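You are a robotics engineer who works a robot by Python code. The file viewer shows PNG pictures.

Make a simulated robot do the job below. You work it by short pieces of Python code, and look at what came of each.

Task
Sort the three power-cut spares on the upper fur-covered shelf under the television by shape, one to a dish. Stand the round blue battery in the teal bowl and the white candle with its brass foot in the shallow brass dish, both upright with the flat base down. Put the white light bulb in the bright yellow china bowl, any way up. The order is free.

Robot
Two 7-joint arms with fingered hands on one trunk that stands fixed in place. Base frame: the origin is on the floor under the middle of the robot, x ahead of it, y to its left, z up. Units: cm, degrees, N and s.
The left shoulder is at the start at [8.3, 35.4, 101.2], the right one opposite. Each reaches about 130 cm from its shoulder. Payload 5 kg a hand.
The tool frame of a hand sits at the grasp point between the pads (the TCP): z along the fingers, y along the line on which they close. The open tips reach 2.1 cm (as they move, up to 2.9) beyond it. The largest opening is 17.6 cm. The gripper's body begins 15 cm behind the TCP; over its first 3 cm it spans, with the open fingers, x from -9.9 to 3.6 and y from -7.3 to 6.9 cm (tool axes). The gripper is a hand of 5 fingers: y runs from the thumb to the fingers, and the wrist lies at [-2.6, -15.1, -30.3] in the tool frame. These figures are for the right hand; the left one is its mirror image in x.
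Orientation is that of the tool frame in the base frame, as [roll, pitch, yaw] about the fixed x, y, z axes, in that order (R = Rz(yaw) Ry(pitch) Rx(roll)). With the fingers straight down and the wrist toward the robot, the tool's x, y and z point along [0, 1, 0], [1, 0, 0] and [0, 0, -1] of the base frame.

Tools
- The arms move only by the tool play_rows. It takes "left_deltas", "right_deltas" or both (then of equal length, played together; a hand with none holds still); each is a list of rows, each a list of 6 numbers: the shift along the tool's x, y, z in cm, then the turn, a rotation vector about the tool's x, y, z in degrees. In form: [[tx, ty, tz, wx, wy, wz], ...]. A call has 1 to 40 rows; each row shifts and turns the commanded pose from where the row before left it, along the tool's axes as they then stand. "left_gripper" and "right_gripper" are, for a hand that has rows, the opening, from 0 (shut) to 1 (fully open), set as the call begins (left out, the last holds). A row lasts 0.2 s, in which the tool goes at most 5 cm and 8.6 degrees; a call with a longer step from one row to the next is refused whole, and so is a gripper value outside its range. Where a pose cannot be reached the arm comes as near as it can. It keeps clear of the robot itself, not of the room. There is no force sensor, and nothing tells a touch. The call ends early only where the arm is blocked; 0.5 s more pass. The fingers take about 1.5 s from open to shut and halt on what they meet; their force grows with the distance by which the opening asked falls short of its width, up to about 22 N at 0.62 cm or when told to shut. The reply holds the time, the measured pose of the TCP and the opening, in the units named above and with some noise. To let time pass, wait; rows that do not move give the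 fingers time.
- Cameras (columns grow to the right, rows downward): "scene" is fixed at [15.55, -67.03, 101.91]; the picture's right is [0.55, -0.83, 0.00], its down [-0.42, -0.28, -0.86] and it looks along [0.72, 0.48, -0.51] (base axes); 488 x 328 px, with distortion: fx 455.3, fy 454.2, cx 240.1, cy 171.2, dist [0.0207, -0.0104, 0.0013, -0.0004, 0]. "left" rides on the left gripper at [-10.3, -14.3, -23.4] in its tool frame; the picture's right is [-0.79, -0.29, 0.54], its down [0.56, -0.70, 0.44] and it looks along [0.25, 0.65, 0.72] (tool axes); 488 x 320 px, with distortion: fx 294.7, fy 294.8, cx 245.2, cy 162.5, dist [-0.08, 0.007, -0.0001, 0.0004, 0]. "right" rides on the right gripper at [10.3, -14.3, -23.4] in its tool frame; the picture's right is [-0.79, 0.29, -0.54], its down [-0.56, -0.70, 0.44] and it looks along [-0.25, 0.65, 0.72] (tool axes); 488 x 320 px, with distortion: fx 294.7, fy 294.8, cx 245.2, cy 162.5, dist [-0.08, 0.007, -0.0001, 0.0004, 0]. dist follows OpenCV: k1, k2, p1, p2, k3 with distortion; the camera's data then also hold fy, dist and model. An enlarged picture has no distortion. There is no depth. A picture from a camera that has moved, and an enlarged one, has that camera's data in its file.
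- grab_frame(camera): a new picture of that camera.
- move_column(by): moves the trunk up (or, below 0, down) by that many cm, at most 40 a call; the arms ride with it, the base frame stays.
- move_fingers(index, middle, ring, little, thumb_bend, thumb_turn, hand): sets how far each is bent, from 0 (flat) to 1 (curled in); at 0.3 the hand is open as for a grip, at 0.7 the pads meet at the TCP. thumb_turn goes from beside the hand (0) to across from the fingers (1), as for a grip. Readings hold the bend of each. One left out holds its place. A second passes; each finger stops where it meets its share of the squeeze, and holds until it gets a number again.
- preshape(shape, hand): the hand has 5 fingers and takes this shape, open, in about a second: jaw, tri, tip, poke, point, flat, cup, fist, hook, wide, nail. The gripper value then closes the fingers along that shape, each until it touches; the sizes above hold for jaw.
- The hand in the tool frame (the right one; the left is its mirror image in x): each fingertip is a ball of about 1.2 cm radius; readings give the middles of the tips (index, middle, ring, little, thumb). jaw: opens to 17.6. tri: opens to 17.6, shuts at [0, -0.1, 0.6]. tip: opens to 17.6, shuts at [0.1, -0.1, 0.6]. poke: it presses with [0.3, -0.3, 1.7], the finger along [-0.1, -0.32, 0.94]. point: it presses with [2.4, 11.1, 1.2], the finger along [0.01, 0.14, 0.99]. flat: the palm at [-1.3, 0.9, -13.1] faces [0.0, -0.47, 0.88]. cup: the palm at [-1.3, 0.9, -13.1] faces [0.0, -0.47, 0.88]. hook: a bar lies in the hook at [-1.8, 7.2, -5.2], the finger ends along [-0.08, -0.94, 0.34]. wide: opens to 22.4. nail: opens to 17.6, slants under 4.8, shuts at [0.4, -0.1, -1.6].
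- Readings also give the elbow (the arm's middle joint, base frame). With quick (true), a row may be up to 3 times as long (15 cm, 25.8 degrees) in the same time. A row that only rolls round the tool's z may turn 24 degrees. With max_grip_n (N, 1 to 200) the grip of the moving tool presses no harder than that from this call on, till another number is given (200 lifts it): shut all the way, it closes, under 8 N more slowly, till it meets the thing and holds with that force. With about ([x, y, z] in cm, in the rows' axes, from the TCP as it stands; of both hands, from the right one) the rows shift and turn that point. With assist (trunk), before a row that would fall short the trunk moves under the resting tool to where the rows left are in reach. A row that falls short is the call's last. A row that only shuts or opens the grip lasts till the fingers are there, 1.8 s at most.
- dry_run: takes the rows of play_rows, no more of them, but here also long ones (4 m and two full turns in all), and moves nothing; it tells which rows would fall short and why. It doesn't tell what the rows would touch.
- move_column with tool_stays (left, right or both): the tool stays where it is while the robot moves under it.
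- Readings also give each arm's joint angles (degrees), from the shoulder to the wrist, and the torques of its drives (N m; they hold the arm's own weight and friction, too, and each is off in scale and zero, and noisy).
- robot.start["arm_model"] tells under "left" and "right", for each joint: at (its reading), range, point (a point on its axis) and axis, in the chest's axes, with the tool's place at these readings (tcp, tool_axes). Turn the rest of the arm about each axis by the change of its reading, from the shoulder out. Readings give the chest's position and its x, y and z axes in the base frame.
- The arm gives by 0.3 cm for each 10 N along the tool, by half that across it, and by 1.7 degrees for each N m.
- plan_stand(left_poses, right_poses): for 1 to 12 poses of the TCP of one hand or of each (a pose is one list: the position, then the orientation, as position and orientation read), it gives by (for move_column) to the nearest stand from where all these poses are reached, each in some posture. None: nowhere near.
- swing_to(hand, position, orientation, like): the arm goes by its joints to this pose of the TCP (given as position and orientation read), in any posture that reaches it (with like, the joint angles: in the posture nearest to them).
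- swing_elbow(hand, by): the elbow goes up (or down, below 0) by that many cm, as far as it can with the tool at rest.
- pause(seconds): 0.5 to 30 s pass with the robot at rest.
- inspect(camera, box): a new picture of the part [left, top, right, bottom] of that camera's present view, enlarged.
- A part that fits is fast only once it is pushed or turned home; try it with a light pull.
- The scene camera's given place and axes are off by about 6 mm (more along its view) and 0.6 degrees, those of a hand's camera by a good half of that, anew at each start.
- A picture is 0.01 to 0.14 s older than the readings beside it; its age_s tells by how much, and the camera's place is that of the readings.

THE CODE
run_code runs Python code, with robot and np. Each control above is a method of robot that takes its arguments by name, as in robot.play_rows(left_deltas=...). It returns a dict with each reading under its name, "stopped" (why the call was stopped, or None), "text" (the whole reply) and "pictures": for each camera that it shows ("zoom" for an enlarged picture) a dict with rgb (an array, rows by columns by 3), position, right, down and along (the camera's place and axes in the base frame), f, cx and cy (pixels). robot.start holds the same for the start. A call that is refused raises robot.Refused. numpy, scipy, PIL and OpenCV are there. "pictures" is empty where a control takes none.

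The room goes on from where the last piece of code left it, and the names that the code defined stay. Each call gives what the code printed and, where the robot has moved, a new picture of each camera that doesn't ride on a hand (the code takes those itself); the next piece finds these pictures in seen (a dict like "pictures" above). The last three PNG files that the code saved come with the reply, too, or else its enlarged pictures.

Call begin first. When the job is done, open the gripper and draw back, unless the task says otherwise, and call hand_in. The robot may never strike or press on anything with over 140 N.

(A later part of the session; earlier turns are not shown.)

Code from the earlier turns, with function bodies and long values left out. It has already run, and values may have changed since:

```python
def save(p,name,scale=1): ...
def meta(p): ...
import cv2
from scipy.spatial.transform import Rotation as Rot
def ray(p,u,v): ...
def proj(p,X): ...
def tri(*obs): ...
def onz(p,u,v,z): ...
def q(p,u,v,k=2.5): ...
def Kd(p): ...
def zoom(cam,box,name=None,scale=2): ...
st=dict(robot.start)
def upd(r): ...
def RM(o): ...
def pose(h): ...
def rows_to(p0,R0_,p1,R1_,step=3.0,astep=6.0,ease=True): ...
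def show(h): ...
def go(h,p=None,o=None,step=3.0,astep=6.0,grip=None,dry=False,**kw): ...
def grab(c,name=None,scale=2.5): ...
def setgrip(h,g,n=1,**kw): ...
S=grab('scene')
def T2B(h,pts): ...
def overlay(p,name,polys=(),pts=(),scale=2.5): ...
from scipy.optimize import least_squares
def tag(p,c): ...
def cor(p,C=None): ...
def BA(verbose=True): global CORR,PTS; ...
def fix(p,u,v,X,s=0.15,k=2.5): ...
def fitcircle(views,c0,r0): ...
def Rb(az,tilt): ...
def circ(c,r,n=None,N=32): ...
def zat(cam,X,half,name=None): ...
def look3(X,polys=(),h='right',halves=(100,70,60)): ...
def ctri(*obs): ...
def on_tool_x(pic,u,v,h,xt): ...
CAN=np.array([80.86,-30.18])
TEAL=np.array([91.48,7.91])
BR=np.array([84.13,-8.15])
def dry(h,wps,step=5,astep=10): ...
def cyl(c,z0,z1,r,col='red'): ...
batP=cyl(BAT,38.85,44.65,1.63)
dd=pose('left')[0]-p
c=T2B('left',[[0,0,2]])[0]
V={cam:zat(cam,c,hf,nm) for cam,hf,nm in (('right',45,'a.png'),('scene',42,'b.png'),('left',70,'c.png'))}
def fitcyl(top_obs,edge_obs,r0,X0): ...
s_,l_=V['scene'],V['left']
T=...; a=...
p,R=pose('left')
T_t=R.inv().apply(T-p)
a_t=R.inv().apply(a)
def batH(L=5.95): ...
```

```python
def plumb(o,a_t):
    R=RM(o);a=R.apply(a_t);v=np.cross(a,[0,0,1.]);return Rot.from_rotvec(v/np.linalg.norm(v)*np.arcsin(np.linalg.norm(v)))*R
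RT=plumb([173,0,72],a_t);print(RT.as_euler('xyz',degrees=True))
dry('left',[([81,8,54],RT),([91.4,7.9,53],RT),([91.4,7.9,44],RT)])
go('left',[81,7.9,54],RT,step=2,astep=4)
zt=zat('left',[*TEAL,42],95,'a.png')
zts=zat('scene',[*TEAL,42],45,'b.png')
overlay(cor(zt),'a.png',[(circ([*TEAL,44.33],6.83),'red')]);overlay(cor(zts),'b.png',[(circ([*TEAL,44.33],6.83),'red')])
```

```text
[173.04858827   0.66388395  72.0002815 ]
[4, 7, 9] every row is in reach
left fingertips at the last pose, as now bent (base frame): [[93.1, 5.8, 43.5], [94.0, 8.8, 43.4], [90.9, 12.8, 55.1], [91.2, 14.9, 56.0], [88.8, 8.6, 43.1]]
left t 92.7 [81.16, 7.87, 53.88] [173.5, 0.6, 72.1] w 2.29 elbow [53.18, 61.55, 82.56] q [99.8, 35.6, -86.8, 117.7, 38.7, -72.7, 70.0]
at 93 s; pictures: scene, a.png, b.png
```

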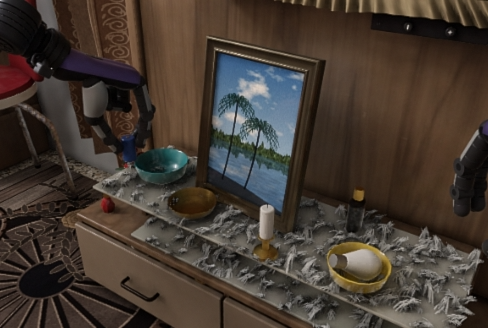

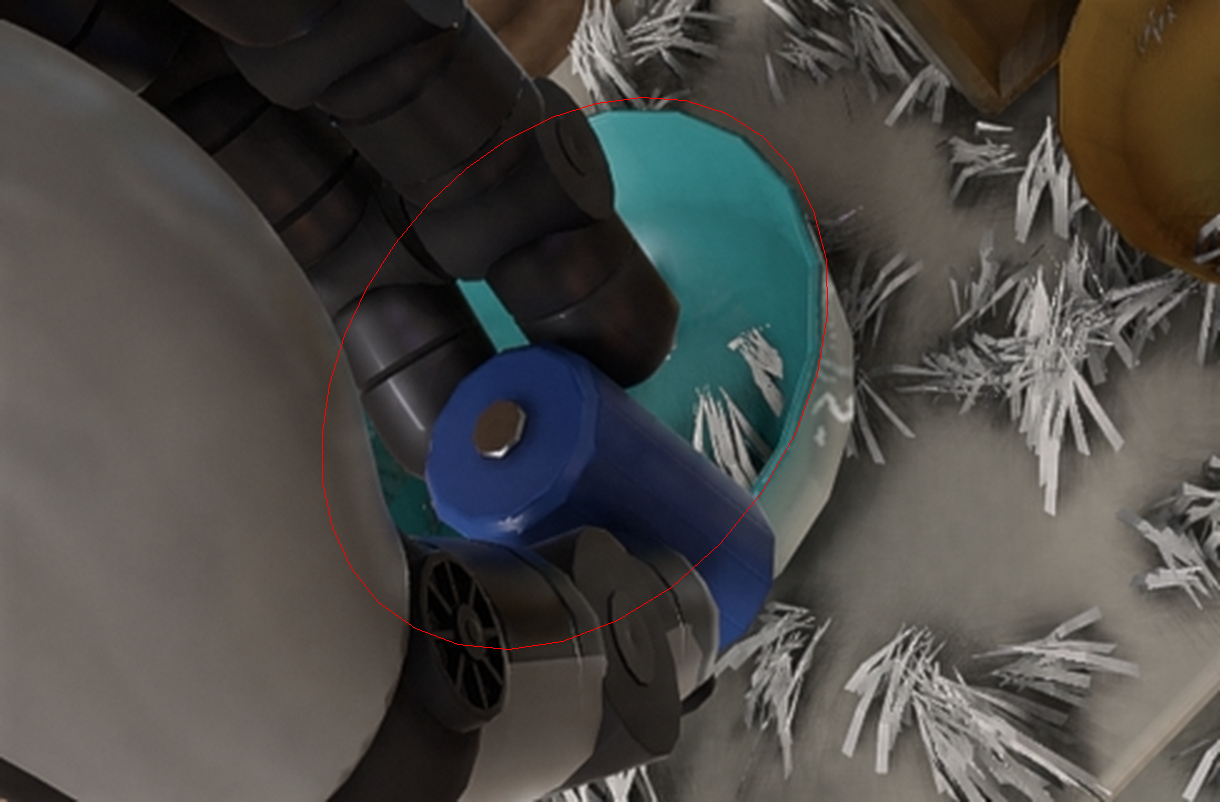

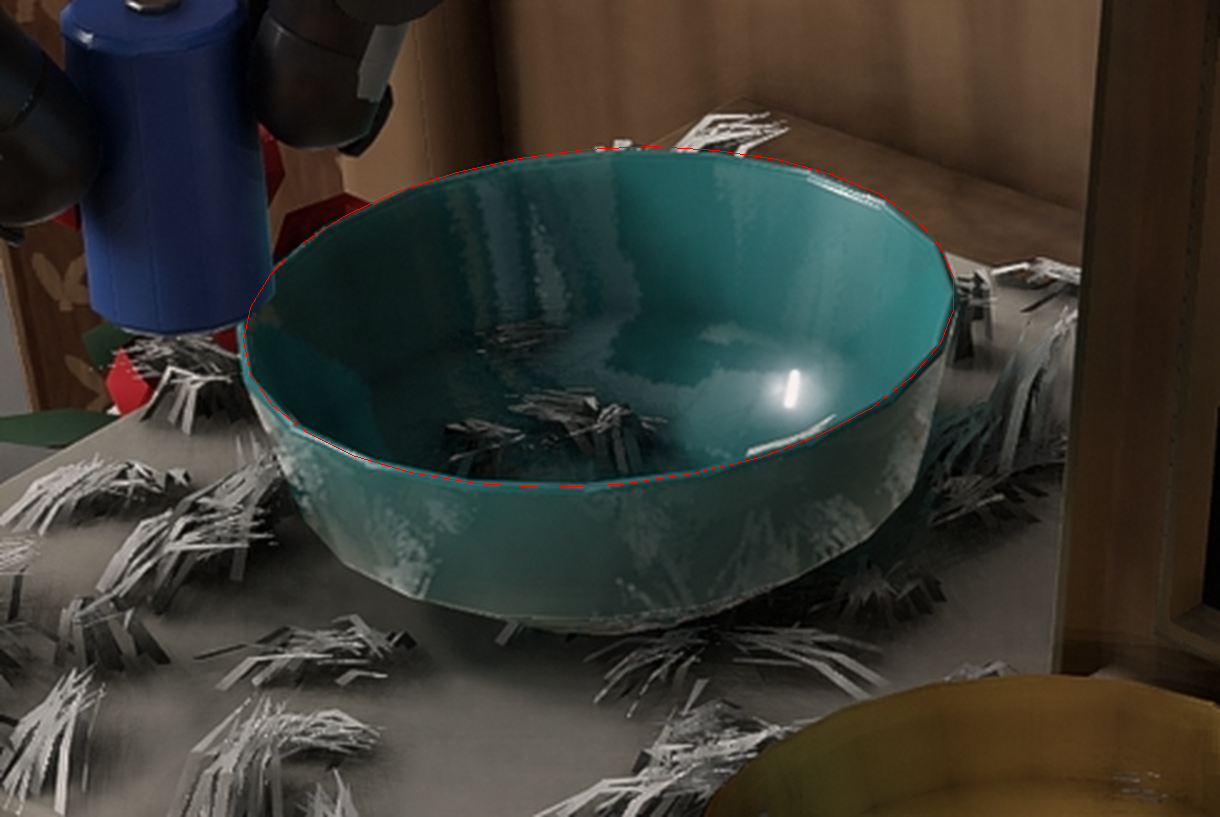

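```python
TEAL=np.array([91.38,7.95]);B_t=T_t-5.97*a_t
def tcp_for(zb,c=TEAL,R=None): R=RT if R is None else R; return np.array([*c,zb])-R.apply(B_t)
print(tcp_for(39.3))
go('left',tcp_for(47.5),RT,step=2)
go('left',tcp_for(40.3),RT,step=1.0)
print(st['left_fingertips'])
V=look3([*TEAL,43],batH()+[(circ([*TEAL,44.25],6.8),'cyan')],h='left',halves=(0,45,90))
```

```text
[91.30928429  7.99045626 44.19776296]
left t 94.9 [91.42, 7.91, 52.61] [173.1, 0.6, 72.0] w 2.23 elbow [54.87, 58.7, 82.7] q [100.5, 32.0, -86.8, 102.8, 41.9, -64.0, 62.0]
left t 97.5 [91.09, 7.92, 45.21] [172.8, 0.9, 72.0] w 2.23 elbow [53.79, 58.36, 78.42] q [95.4, 31.6, -88.9, 100.7, 35.4, -59.8, 64.4]
[[-1.44, 2.16, 0.66], [1.56, 2.17, 0.7], [4.48, -0.7, -11.44], [6.53, -0.96, -12.38], [0.05, -2.81, 0.47]]
at 97 s; pictures: scene, b.png, c.png
```

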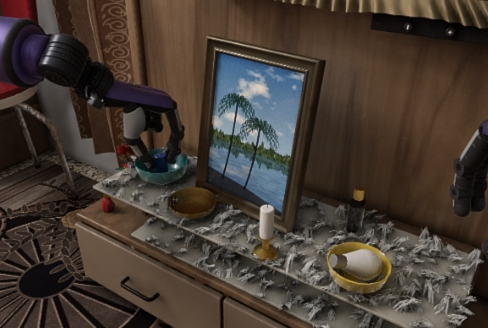

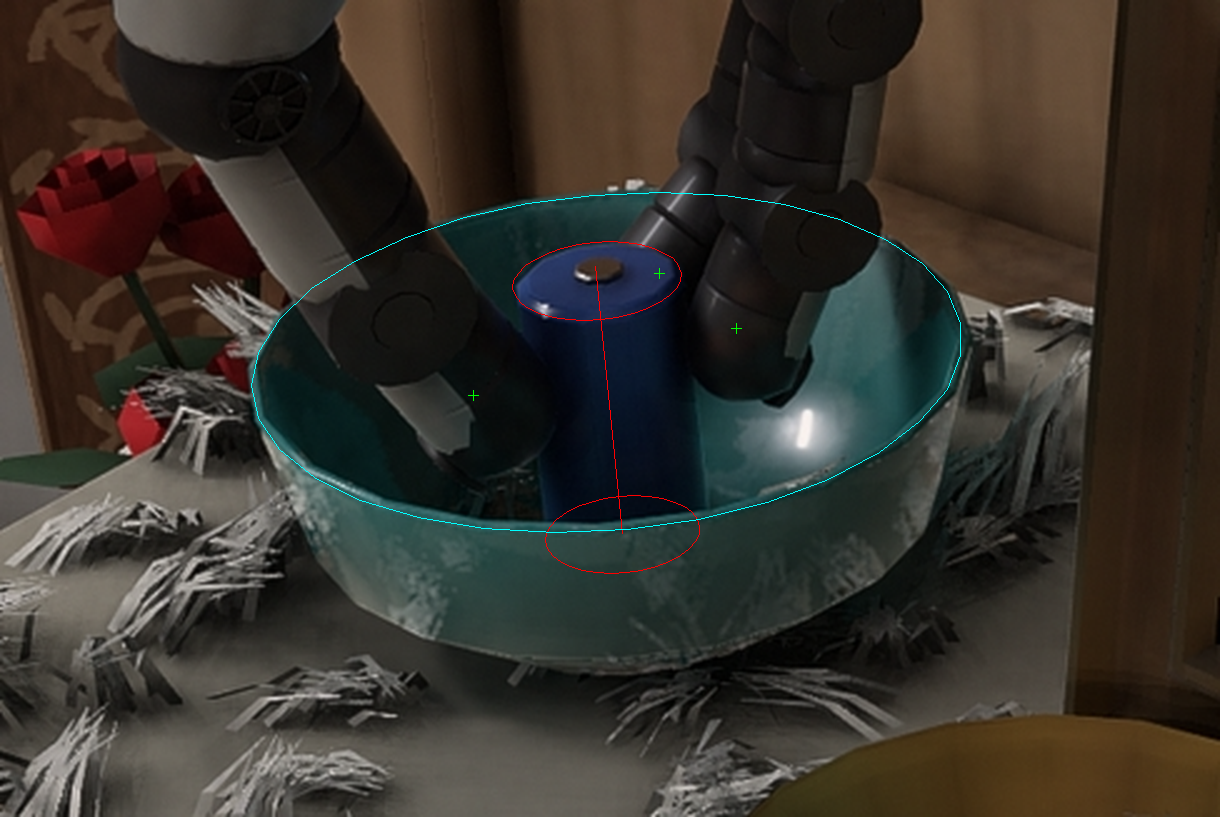

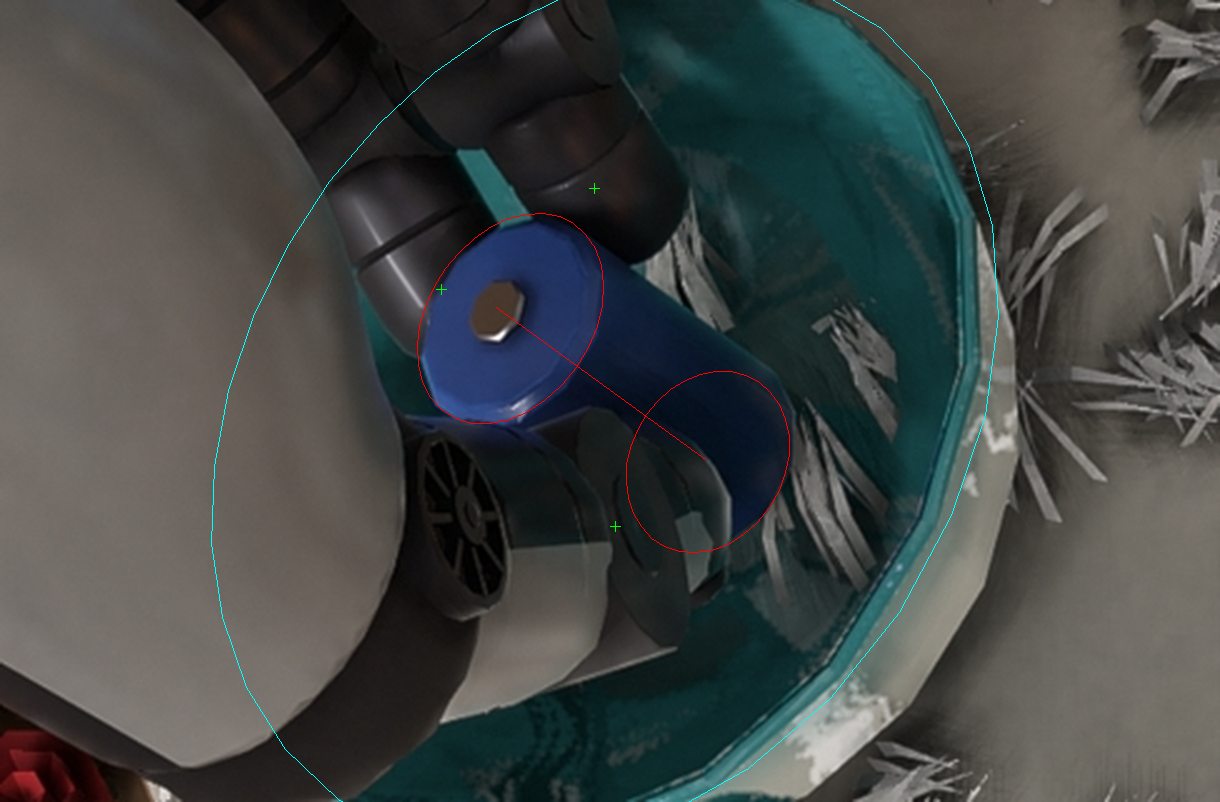

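```python
def gray(p): return cv2.cvtColor(np.asarray(p['rgb']).astype(np.uint8),cv2.COLOR_RGB2GRAY).astype(np.float32)
def track(g0,g1,uv,hw,hh,sr=40):
    u,v=int(round(uv[0])),int(round(uv[1]));t=g0[v-hh:v+hh+1,u-hw:u+hw+1]
    u0,v0=max(0,u-hw-sr),max(0,v-hh-sr);w=g1[v0:v+hh+sr+1,u0:u+hw+sr+1]
    m=cv2.matchTemplate(w,t,cv2.TM_CCOEFF_NORMED);_,mx,_,(x,y)=cv2.minMaxLoc(m)
    def sub(a,b,c): return 0.5*(a-c)/(a-2*b+c)
    dx=sub(*m[y,x-1:x+2]) if 0<x<m.shape[1]-1 else 0;dy=sub(*m[y-1:y+2,x]) if 0<y<m.shape[0]-1 else 0
    return np.array([u0+x+dx+hw-u,v0+y+dy+hh-v]),mx
def rel(h,d,**kw):
    R=pose(h)[1];return upd(robot.play_rows(**{h+'_deltas':[[float(x) for x in R.inv().apply(d)]+[0,0,0]]},**kw))
Tn=T2B('left',[T_t])[0]
c=proj(cor(S),Tn)[0];boxS=[c[0]-42,c[1]-24,c[0]+42,c[1]+32]
p0=tag(zoom('scene',boxS),'scene');g0=gray(p0);uvN=proj(cor(p0),Tn)[0]
ppc=(proj(cor(p0),Tn-[0,0,1])[0]-uvN)[1]
uvF=proj(cor(p0),T2B('left',[[-2.6,3.6,-1.3]])[0])[0]
tot=0
def stepdown(d):
    global tot
    rel('left',[0,0,-d]);tot+=d
    p1=tag(zoom('scene',boxS),'scene');g1=gray(p1)
    n,m=track(g0,g1,uvN,14,9);f,m2=track(g0,g1,uvF,20,16)
    print('cmd',round(tot,2),'tcp',st['left_position'],'nub',(n/ppc).round(2),round(m,2),'finger',(f/ppc).round(2),round(m2,2),'tq',st['left_joint torques'])
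    return n[1]/ppc,f[1]/ppc,p1
for i in range(6):
    n,f,p1=stepdown(0.2)
    if f-n>0.08 or tot-n>0.25: break
save(p1,'b.png',2.5)
```

```text
cmd 0.2 tcp [91.16, 8.14, 44.82] nub [-0.02  0.16] 0.96 finger [0.   0.15] 0.95 tq [75.94, -3.84, 37.24, 14.92, -4.62, 1.85, 1.55]
cmd 0.4 tcp [91.21, 8.02, 44.58] nub [0.02 0.39] 0.93 finger [-0.02  0.38] 0.92 tq [76.1, -2.24, 37.35, 12.31, -4.67, 1.69, 1.68]
cmd 0.6 tcp [91.18, 7.99, 44.3] nub [0.05 0.62] 0.93 finger [0.05 0.65] 0.93 tq [75.55, -2.53, 35.74, 12.53, -5.04, 2.11, 1.94]
cmd 0.8 tcp [91.09, 7.89, 44.13] nub [0.   0.82] 0.93 finger [0.02 0.86] 0.91 tq [77.65, -0.98, 36.33, 14.47, -4.77, 1.8, 2.03]
cmd 1.0 tcp [91.09, 8.09, 44.08] nub [0.   0.95] 0.98 finger [-0.    0.96] 0.92 tq [76.16, -4.22, 37.37, 10.23, -4.83, 1.9, 1.74]
cmd 1.2 tcp [91.21, 8.08, 43.92] nub [0.08 1.06] 0.96 finger [0.04 1.09] 0.93 tq [73.82, -0.98, 34.19, 13.12, -4.75, 1.48, 1.78]
at 101 s; pictures: scene, b.png
```

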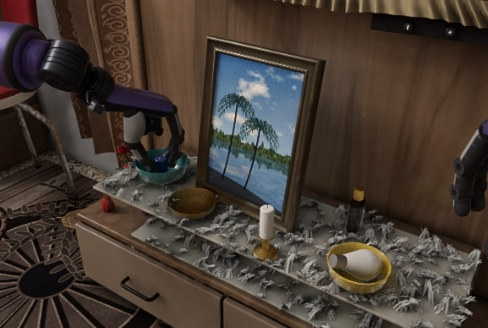

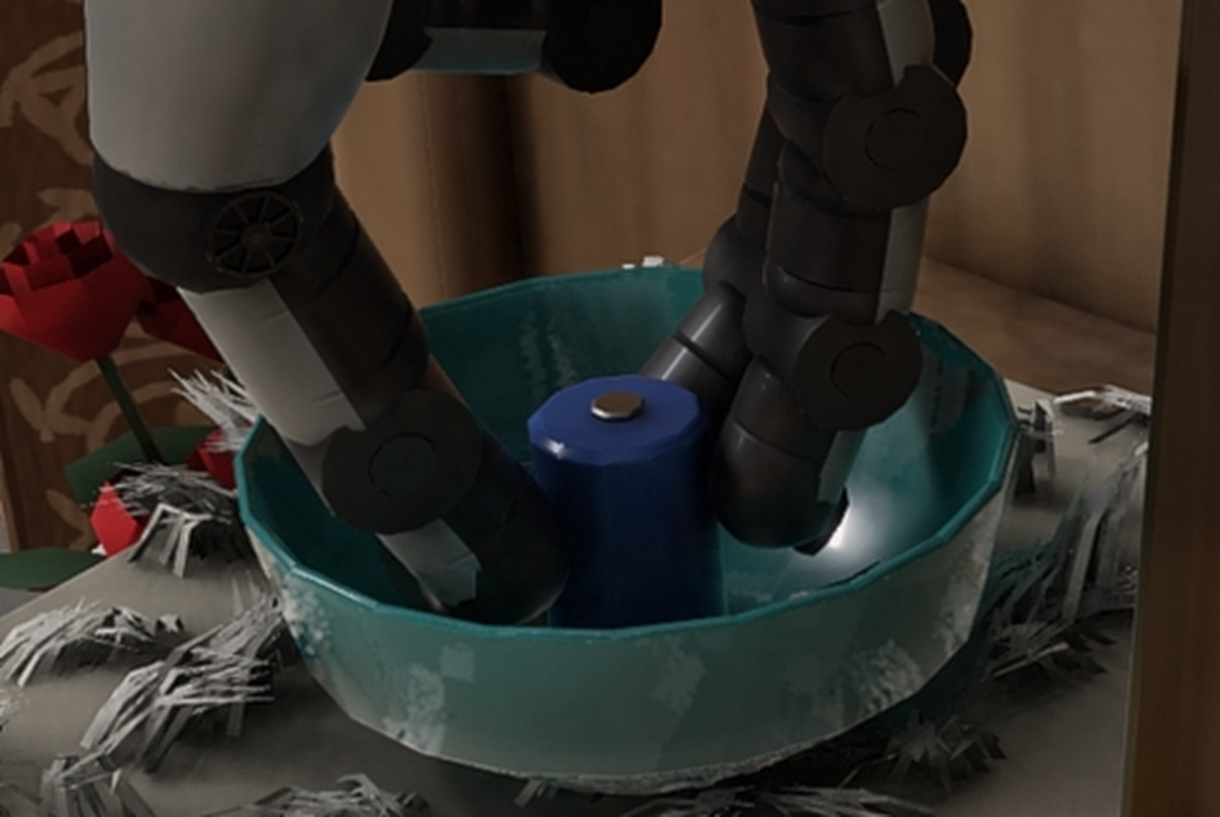

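```python
n,f,p1=stepdown(0.15)
show('left');print(st['left_fingertips'],st['left_bend'])
```

```text
cmd 1.35 tcp [91.13, 7.93, 43.81] nub [0.09 1.15] 0.94 finger [0.03 1.19] 0.92 tq [71.89, -1.87, 33.52, 12.38, -4.19, 1.29, 1.83]
left t 101.0 [91.13, 7.93, 43.81] [172.7, 0.8, 71.9] w 2.36 elbow [53.48, 58.22, 77.72] q [94.3, 31.4, -89.0, 100.2, 34.3, -59.2, 64.5]
[[-1.44, 2.16, 0.66], [1.46, 2.22, 0.68], [4.48, -0.7, -11.44], [6.53, -0.96, -12.38], [0.05, -2.81, 0.47]] [0.66, 0.66, 1.0, 1.0, 0.63, 1.0]
at 101 s; pictures: scene, 229_zoom.png
```

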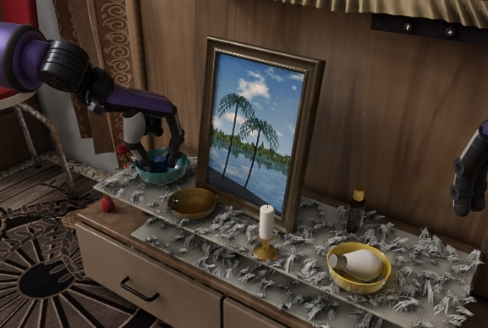

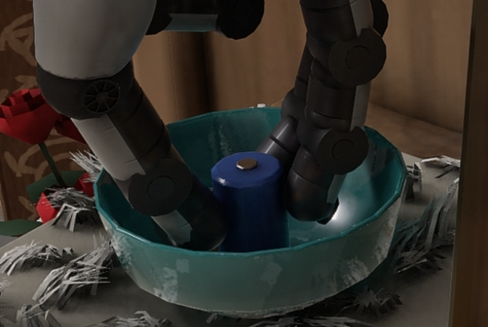

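```python
n,f,p1=stepdown(-0.15)
upd(robot.move_fingers(index=0.60,middle=0.60,thumb_bend=0.59,hand='left'))
upd(robot.pause(seconds=0.5))
show('left');print(st['left_fingertips'],st['left_bend'])
V=look3([*TEAL,43],cyl(TEAL,39.2,45.0,1.6)+[(circ([*TEAL,44.25],6.8),'cyan')],h='left',halves=(0,45,90))
```

```text
cmd 1.2 tcp [91.14, 7.93, 43.83] nub [0.08 1.12] 0.92 finger [0.06 1.18] 0.91 tq [73.85, -2.79, 37.87, 12.12, -4.58, 1.6, 1.54]
left t 103.3 [91.19, 7.96, 43.8] [172.9, 0.9, 72.0] w 5.77 elbow [53.79, 58.45, 77.64] q [94.3, 31.4, -88.9, 100.1, 34.4, -59.3, 64.5]
[[-1.11, 3.39, 0.72], [1.95, 3.38, 0.7], [4.48, -0.7, -11.44], [6.53, -0.96, -12.38], [0.25, -3.69, 0.51]] [0.6, 0.6, 1.0, 1.0, 0.59, 1.0]
at 104 s; pictures: scene, b.png, c.png
```

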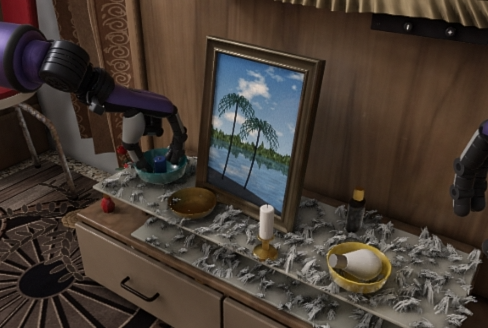

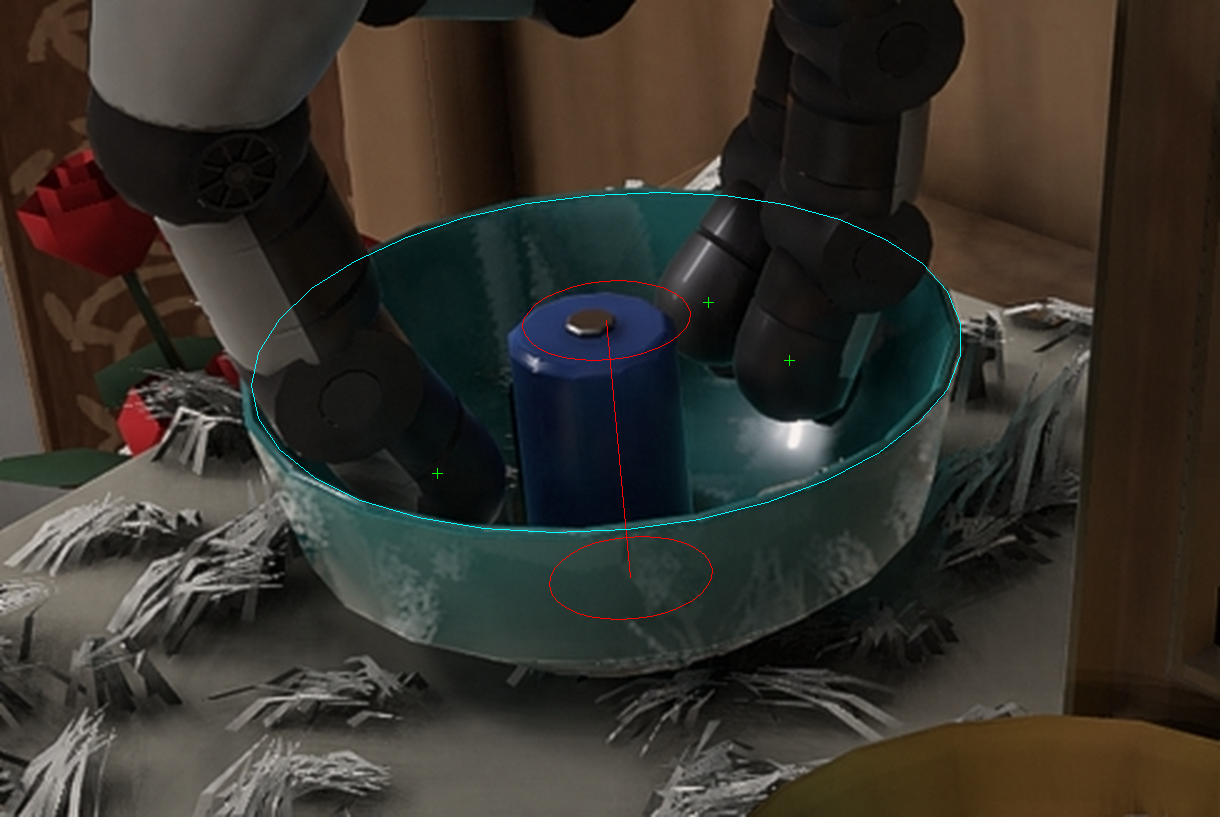

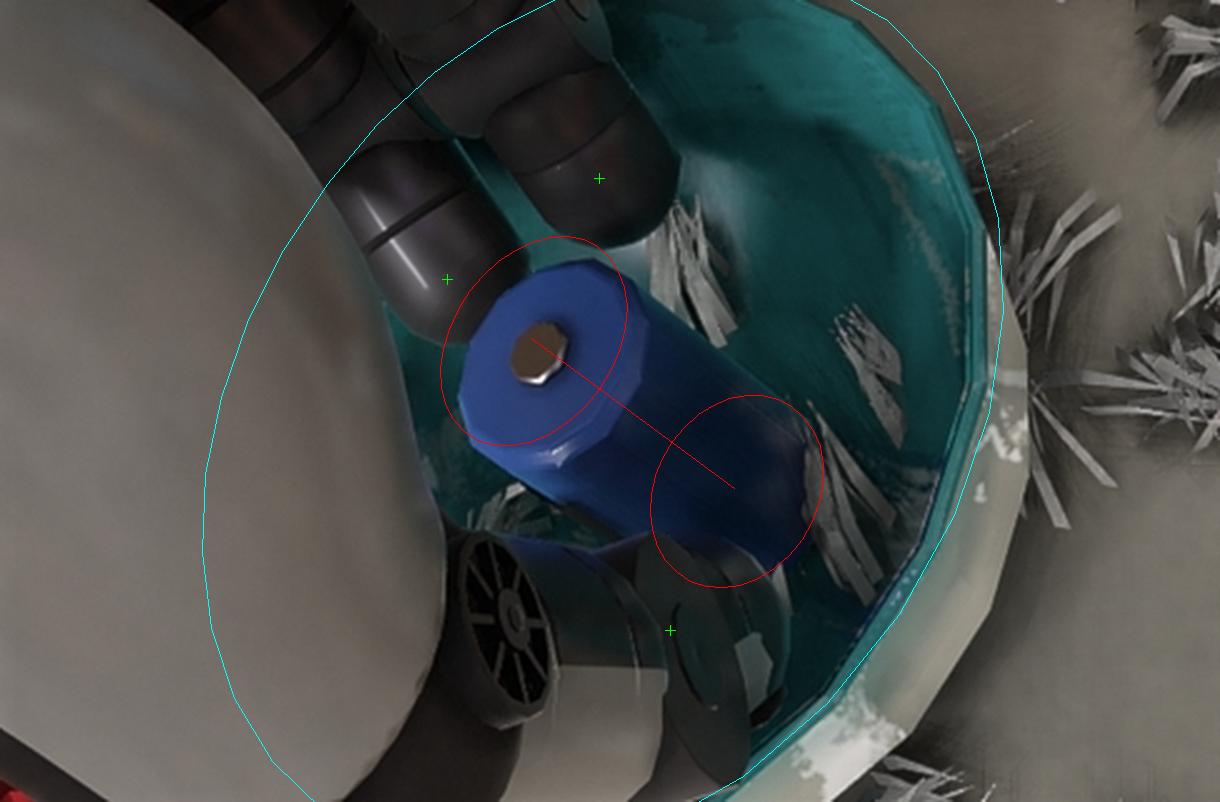

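```python
p,R=pose('left')
go('left',p+[0,0,4],None,step=0.7)
go('left',p+[0,0,12],None,step=2)
go('left',[78,4,58],None,step=2.5)
zt=zat('left',[*TEAL,42],95,'a.png')
zts=zat('scene',[*TEAL,42],45,'b.png')
zb=zat('left',[*BR,40],60)
overlay(cor(zb),'c.png',[(circ([*BR,41.88],5.72),'red'),(circ([*BR,39.0],2.85),'cyan')])
```

```text
left t 105.8 [91.17, 8.02, 47.84] [172.9, 0.9, 72.0] w 5.8 elbow [54.14, 58.86, 79.98] q [97.1, 32.0, -87.9, 102.0, 37.6, -61.5, 63.6]
left t 107.7 [91.21, 7.92, 55.96] [172.9, 0.9, 72.0] w 5.8 elbow [54.9, 58.87, 84.26] q [102.7, 32.5, -85.8, 104.1, 44.2, -65.4, 61.7]
left t 109.9 [77.98, 3.84, 57.82] [172.6, 0.7, 72.0] w 5.8 elbow [54.87, 58.43, 84.54] q [102.9, 31.9, -86.4, 121.1, 40.0, -78.3, 74.5]
at 110 s; pictures: scene, a.png, b.png, c.png
```

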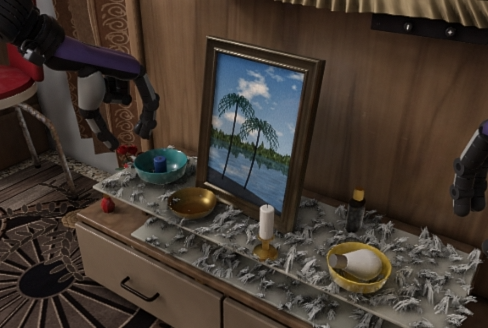

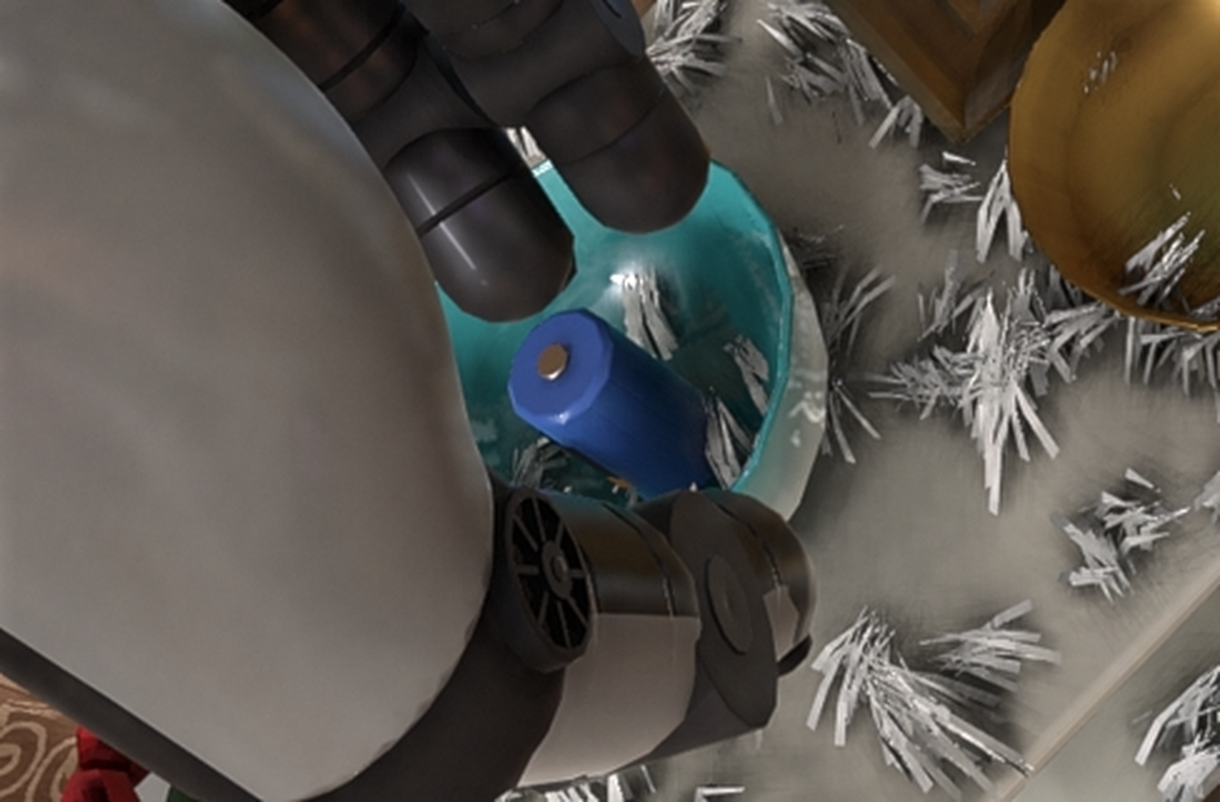

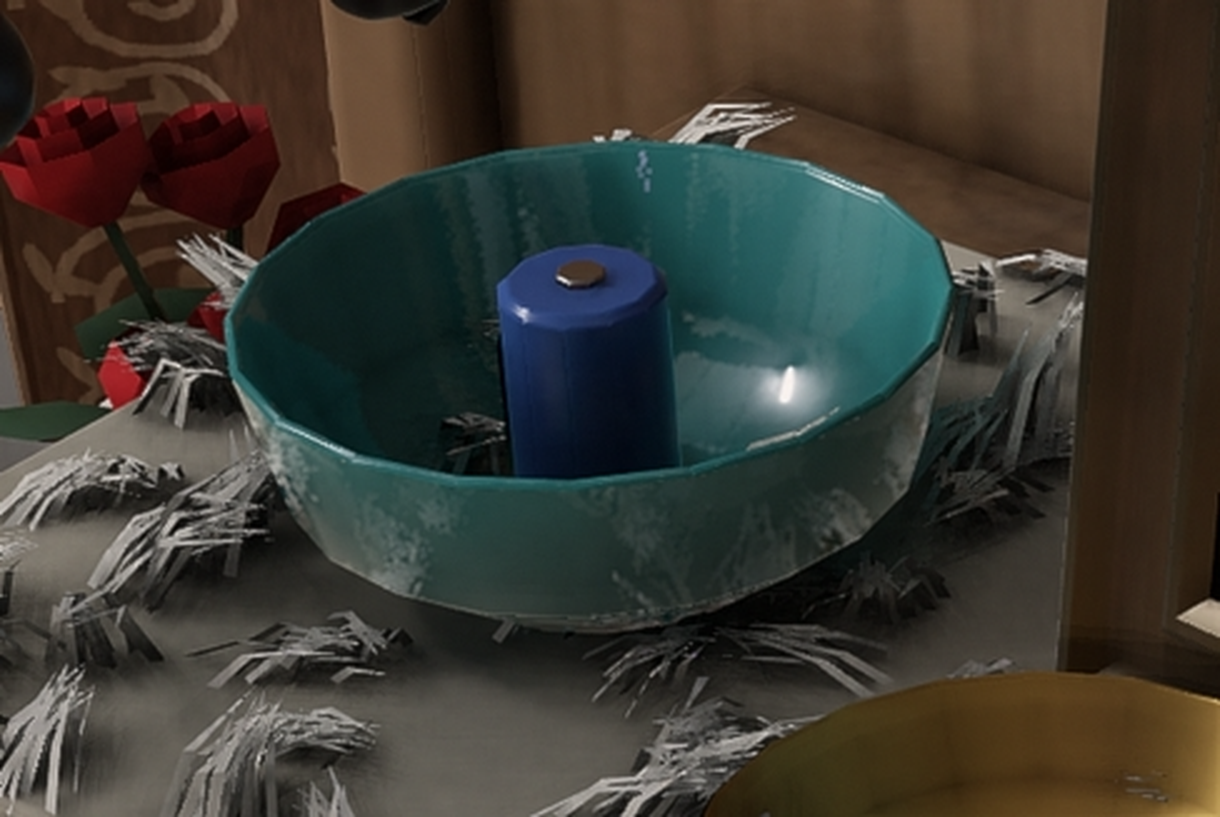

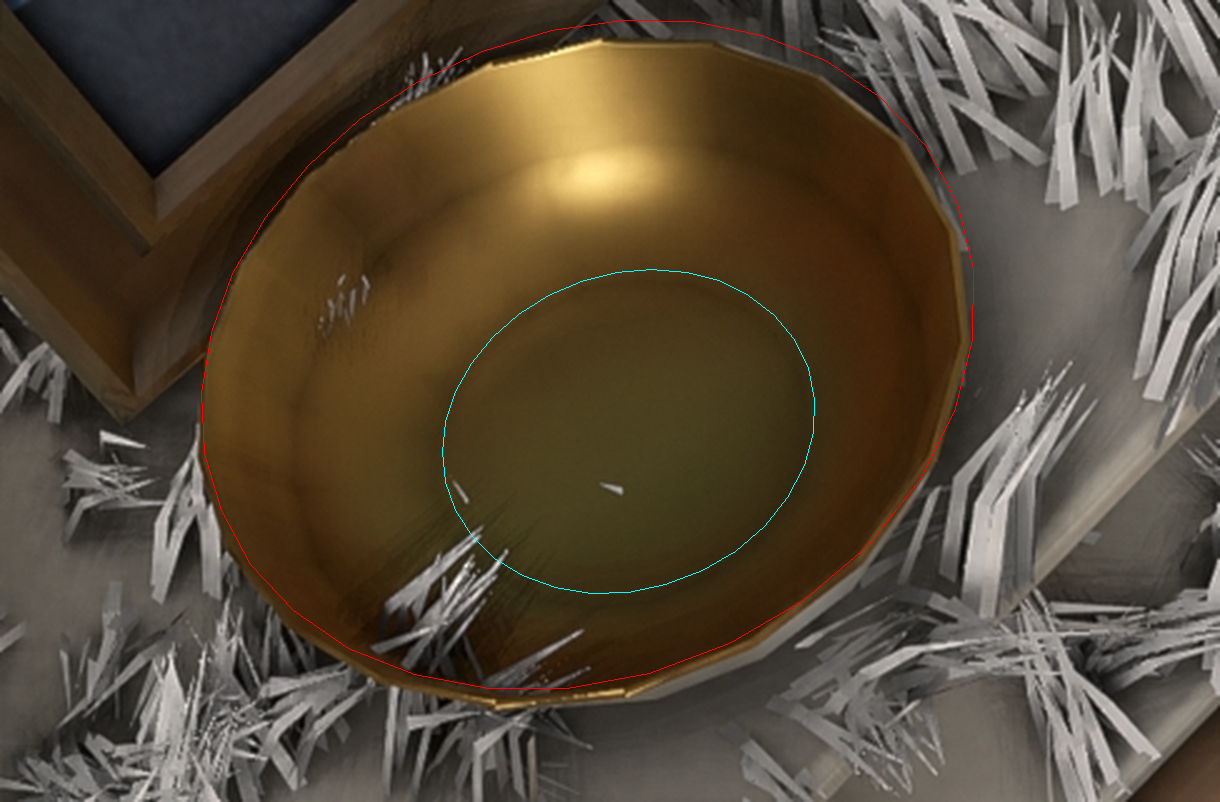

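```python
upd(robot.preshape(shape='tri',hand='left'));setgrip('left',0.28)
for o1,o2 in (([170,0,105],[175,0,120]),([170,0,100],[175,0,113])):
    dry('left',[([76,-15,60],[168,0,95]),([79.5,-30,58],o1),([80.5,-30.2,48.8],o1),([79.5,-29,55],o1),([81,-10,54],o2),([83.7,-8.2,53],o2),([83.7,-8.2,49],o2),([83.7,-8.2,56],o2)])
```

```text
left g 0.28 w 4.96 bend [0.59, 0.59, 0.95, 0.96, 0.58, 1.0] tips [[-1.52, 3.66, 0.71], [1.54, 3.7, 0.7], [4.39, -1.19, -9.69], [6.3, -1.33, -10.81], [0.01, -3.86, 0.49]]
[4, 8, 10, 12, 16, 17, 18, 20] every row is in reach
left fingertips at the last pose, as now bent (base frame): [[87.7, -7.4, 55.6], [86.2, -4.8, 55.6], [79.8, -5.3, 65.5], [78.6, -3.8, 66.6], [80.4, -9.9, 55.1]]
[4, 8, 10, 12, 16, 17, 18, 20] every row is in reach
left fingertips at the last pose, as now bent (base frame): [[87.8, -7.9, 55.6], [86.6, -5.1, 55.6], [80.2, -4.8, 65.6], [79.1, -3.2, 66.6], [80.2, -9.5, 55.1]]
at 113 s; pictures: scene
```

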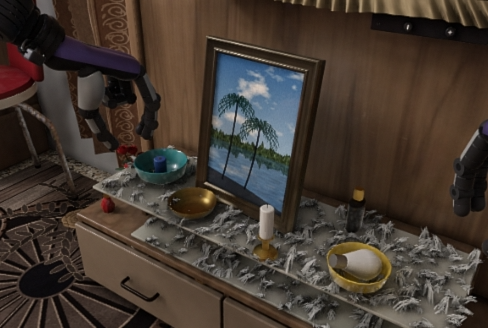

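```python
OC=[170,0,105]
go('left',[76,-15,60],[168,0,95],step=2.5,astep=4)
go('left',[79.5,-30,59],OC,step=2,astep=4)
go('left',[80.55,-30.3,54.5],OC,step=1.2)
canP=cyl(CAN,43.45,50.1,1.43)+[(circ([*CAN,38.85],2.8),'cyan'),(circ([*CAN,39.5],2.8),'cyan')]
V=look3([*CAN,48],canP,h='left',halves=(110,80,110))
```

```text
left t 116.0 [75.99, -14.72, 59.96] [167.9, -0.4, 95.1] w 5.03 elbow [60.59, 31.07, 83.73] q [103.4, -0.5, -87.6, 103.3, 33.1, -107.2, 98.6]
left t 118.7 [79.49, -30.18, 58.92] [170.3, 0.1, 105.0] w 5.03 elbow [56.0, 13.46, 86.4] q [105.4, -21.9, -89.0, 69.6, 36.9, -102.7, 100.8]
left t 120.5 [80.71, -30.15, 54.6] [169.9, 0.0, 105.0] w 5.03 elbow [55.56, 13.03, 84.15] q [103.3, -22.3, -92.0, 67.2, 35.5, -99.4, 101.7]
at 120 s; pictures: scene, a.png, b.png, c.png
```

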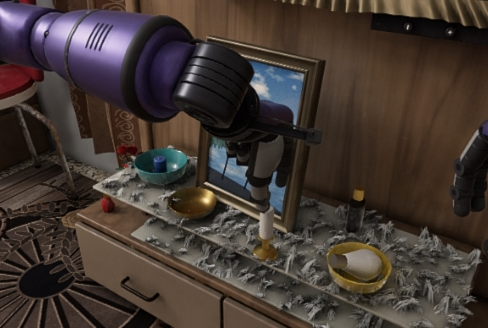

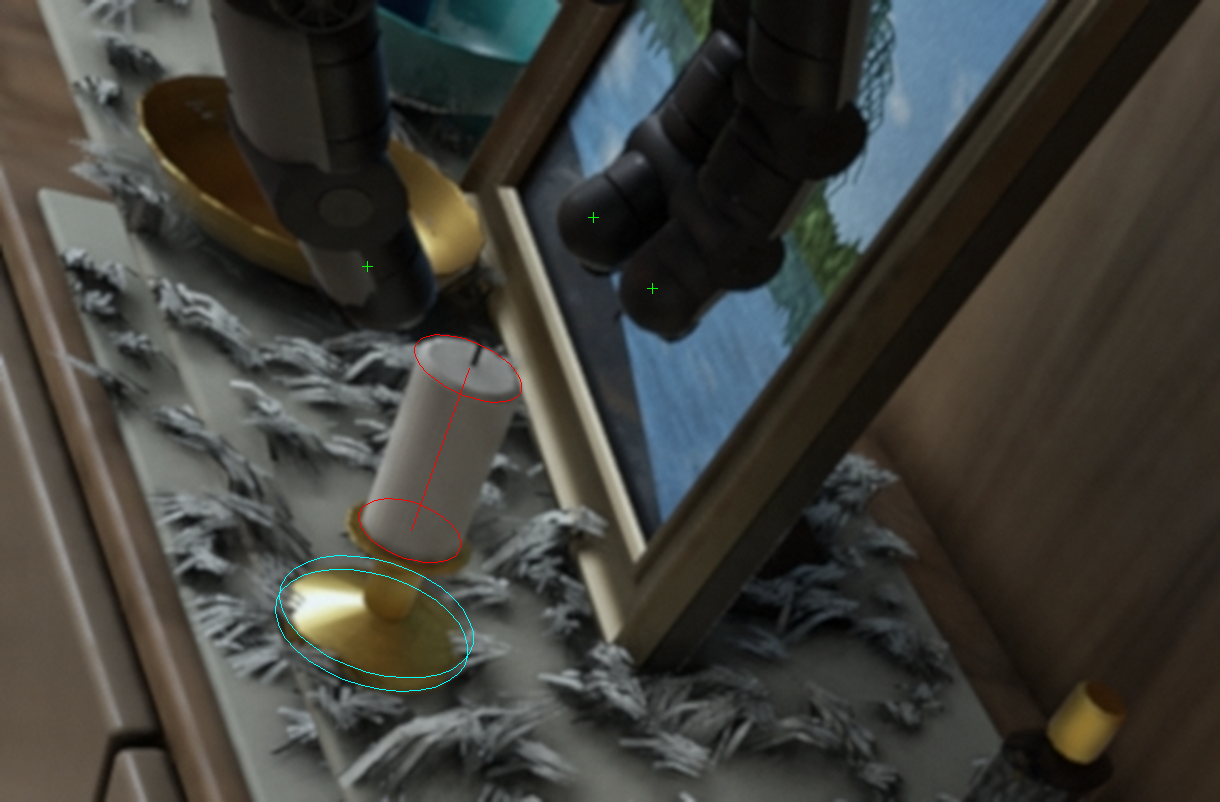

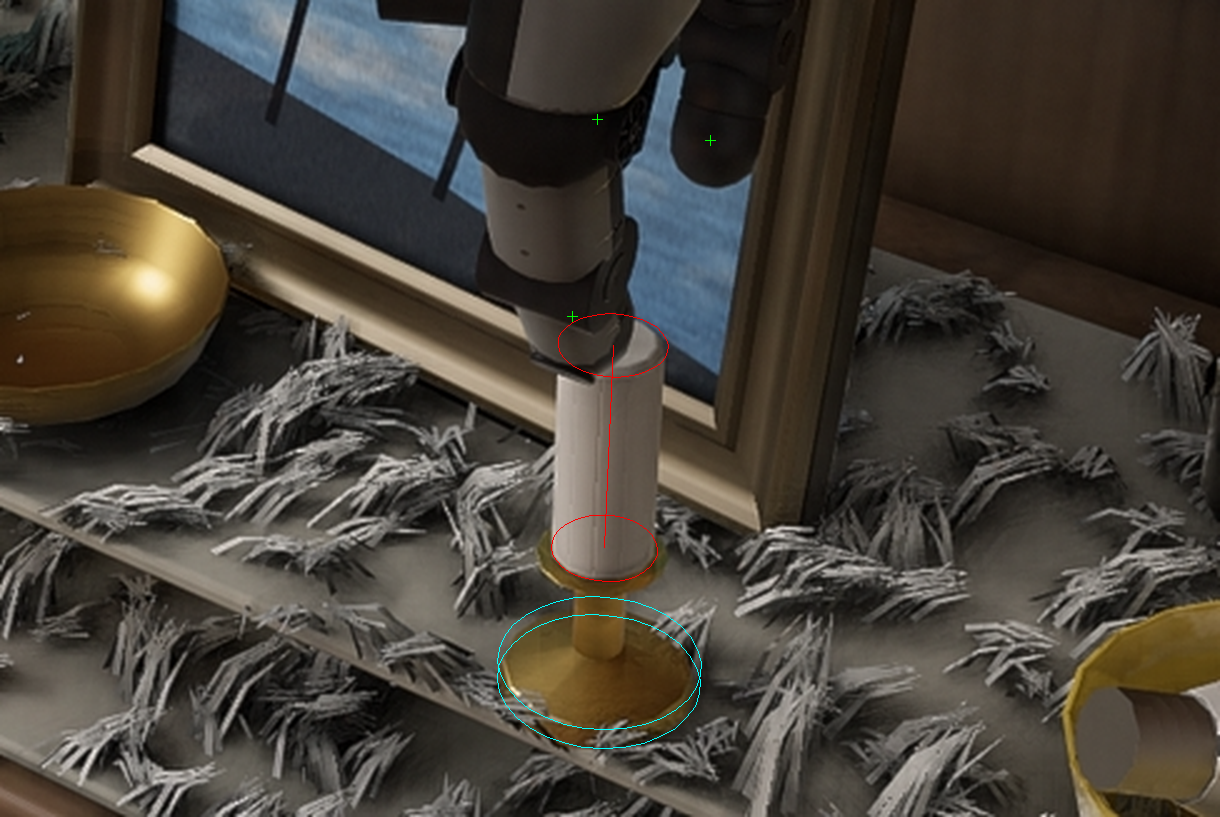

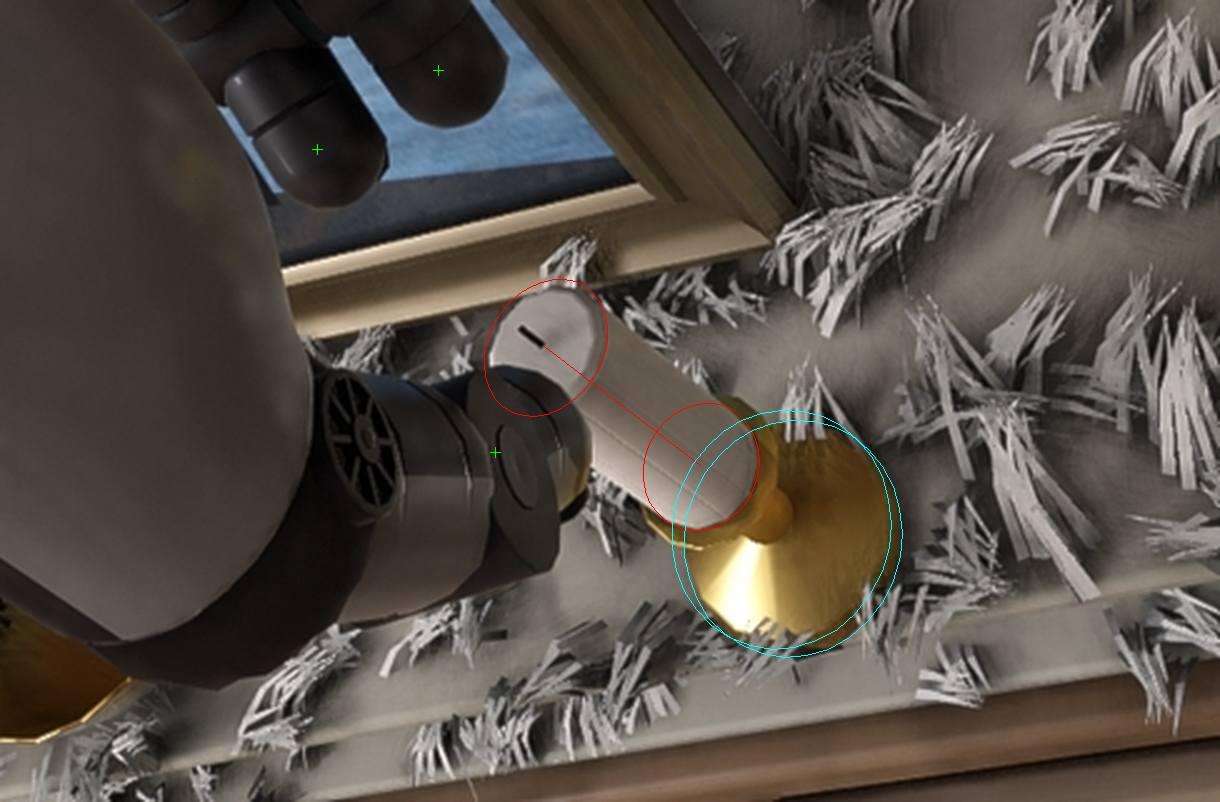

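```python
PC=np.array([80.57,-30.26,48.6])
go('left',PC+[0,0,2.5],OC,step=0.9)
go('left',PC,OC,step=0.6)
canP=cyl(CAN,43.45,50.1,1.43)+[(circ([*CAN,38.85],2.65),'cyan')]
V=look3([*CAN,47],canP,h='left',halves=(110,70,110))
```

```text
left t 122.3 [80.48, -30.42, 51.13] [169.9, 0.1, 105.0] w 5.03 elbow [55.23, 12.81, 81.95] q [100.6, -22.6, -93.6, 66.2, 33.5, -98.1, 102.5]
left t 124.4 [80.47, -30.28, 48.49] [170.1, -0.2, 105.2] w 5.03 elbow [54.55, 12.73, 79.21] q [97.0, -22.6, -92.6, 65.0, 29.8, -97.9, 101.3]
at 124 s; pictures: scene, a.png, b.png, c.png
```

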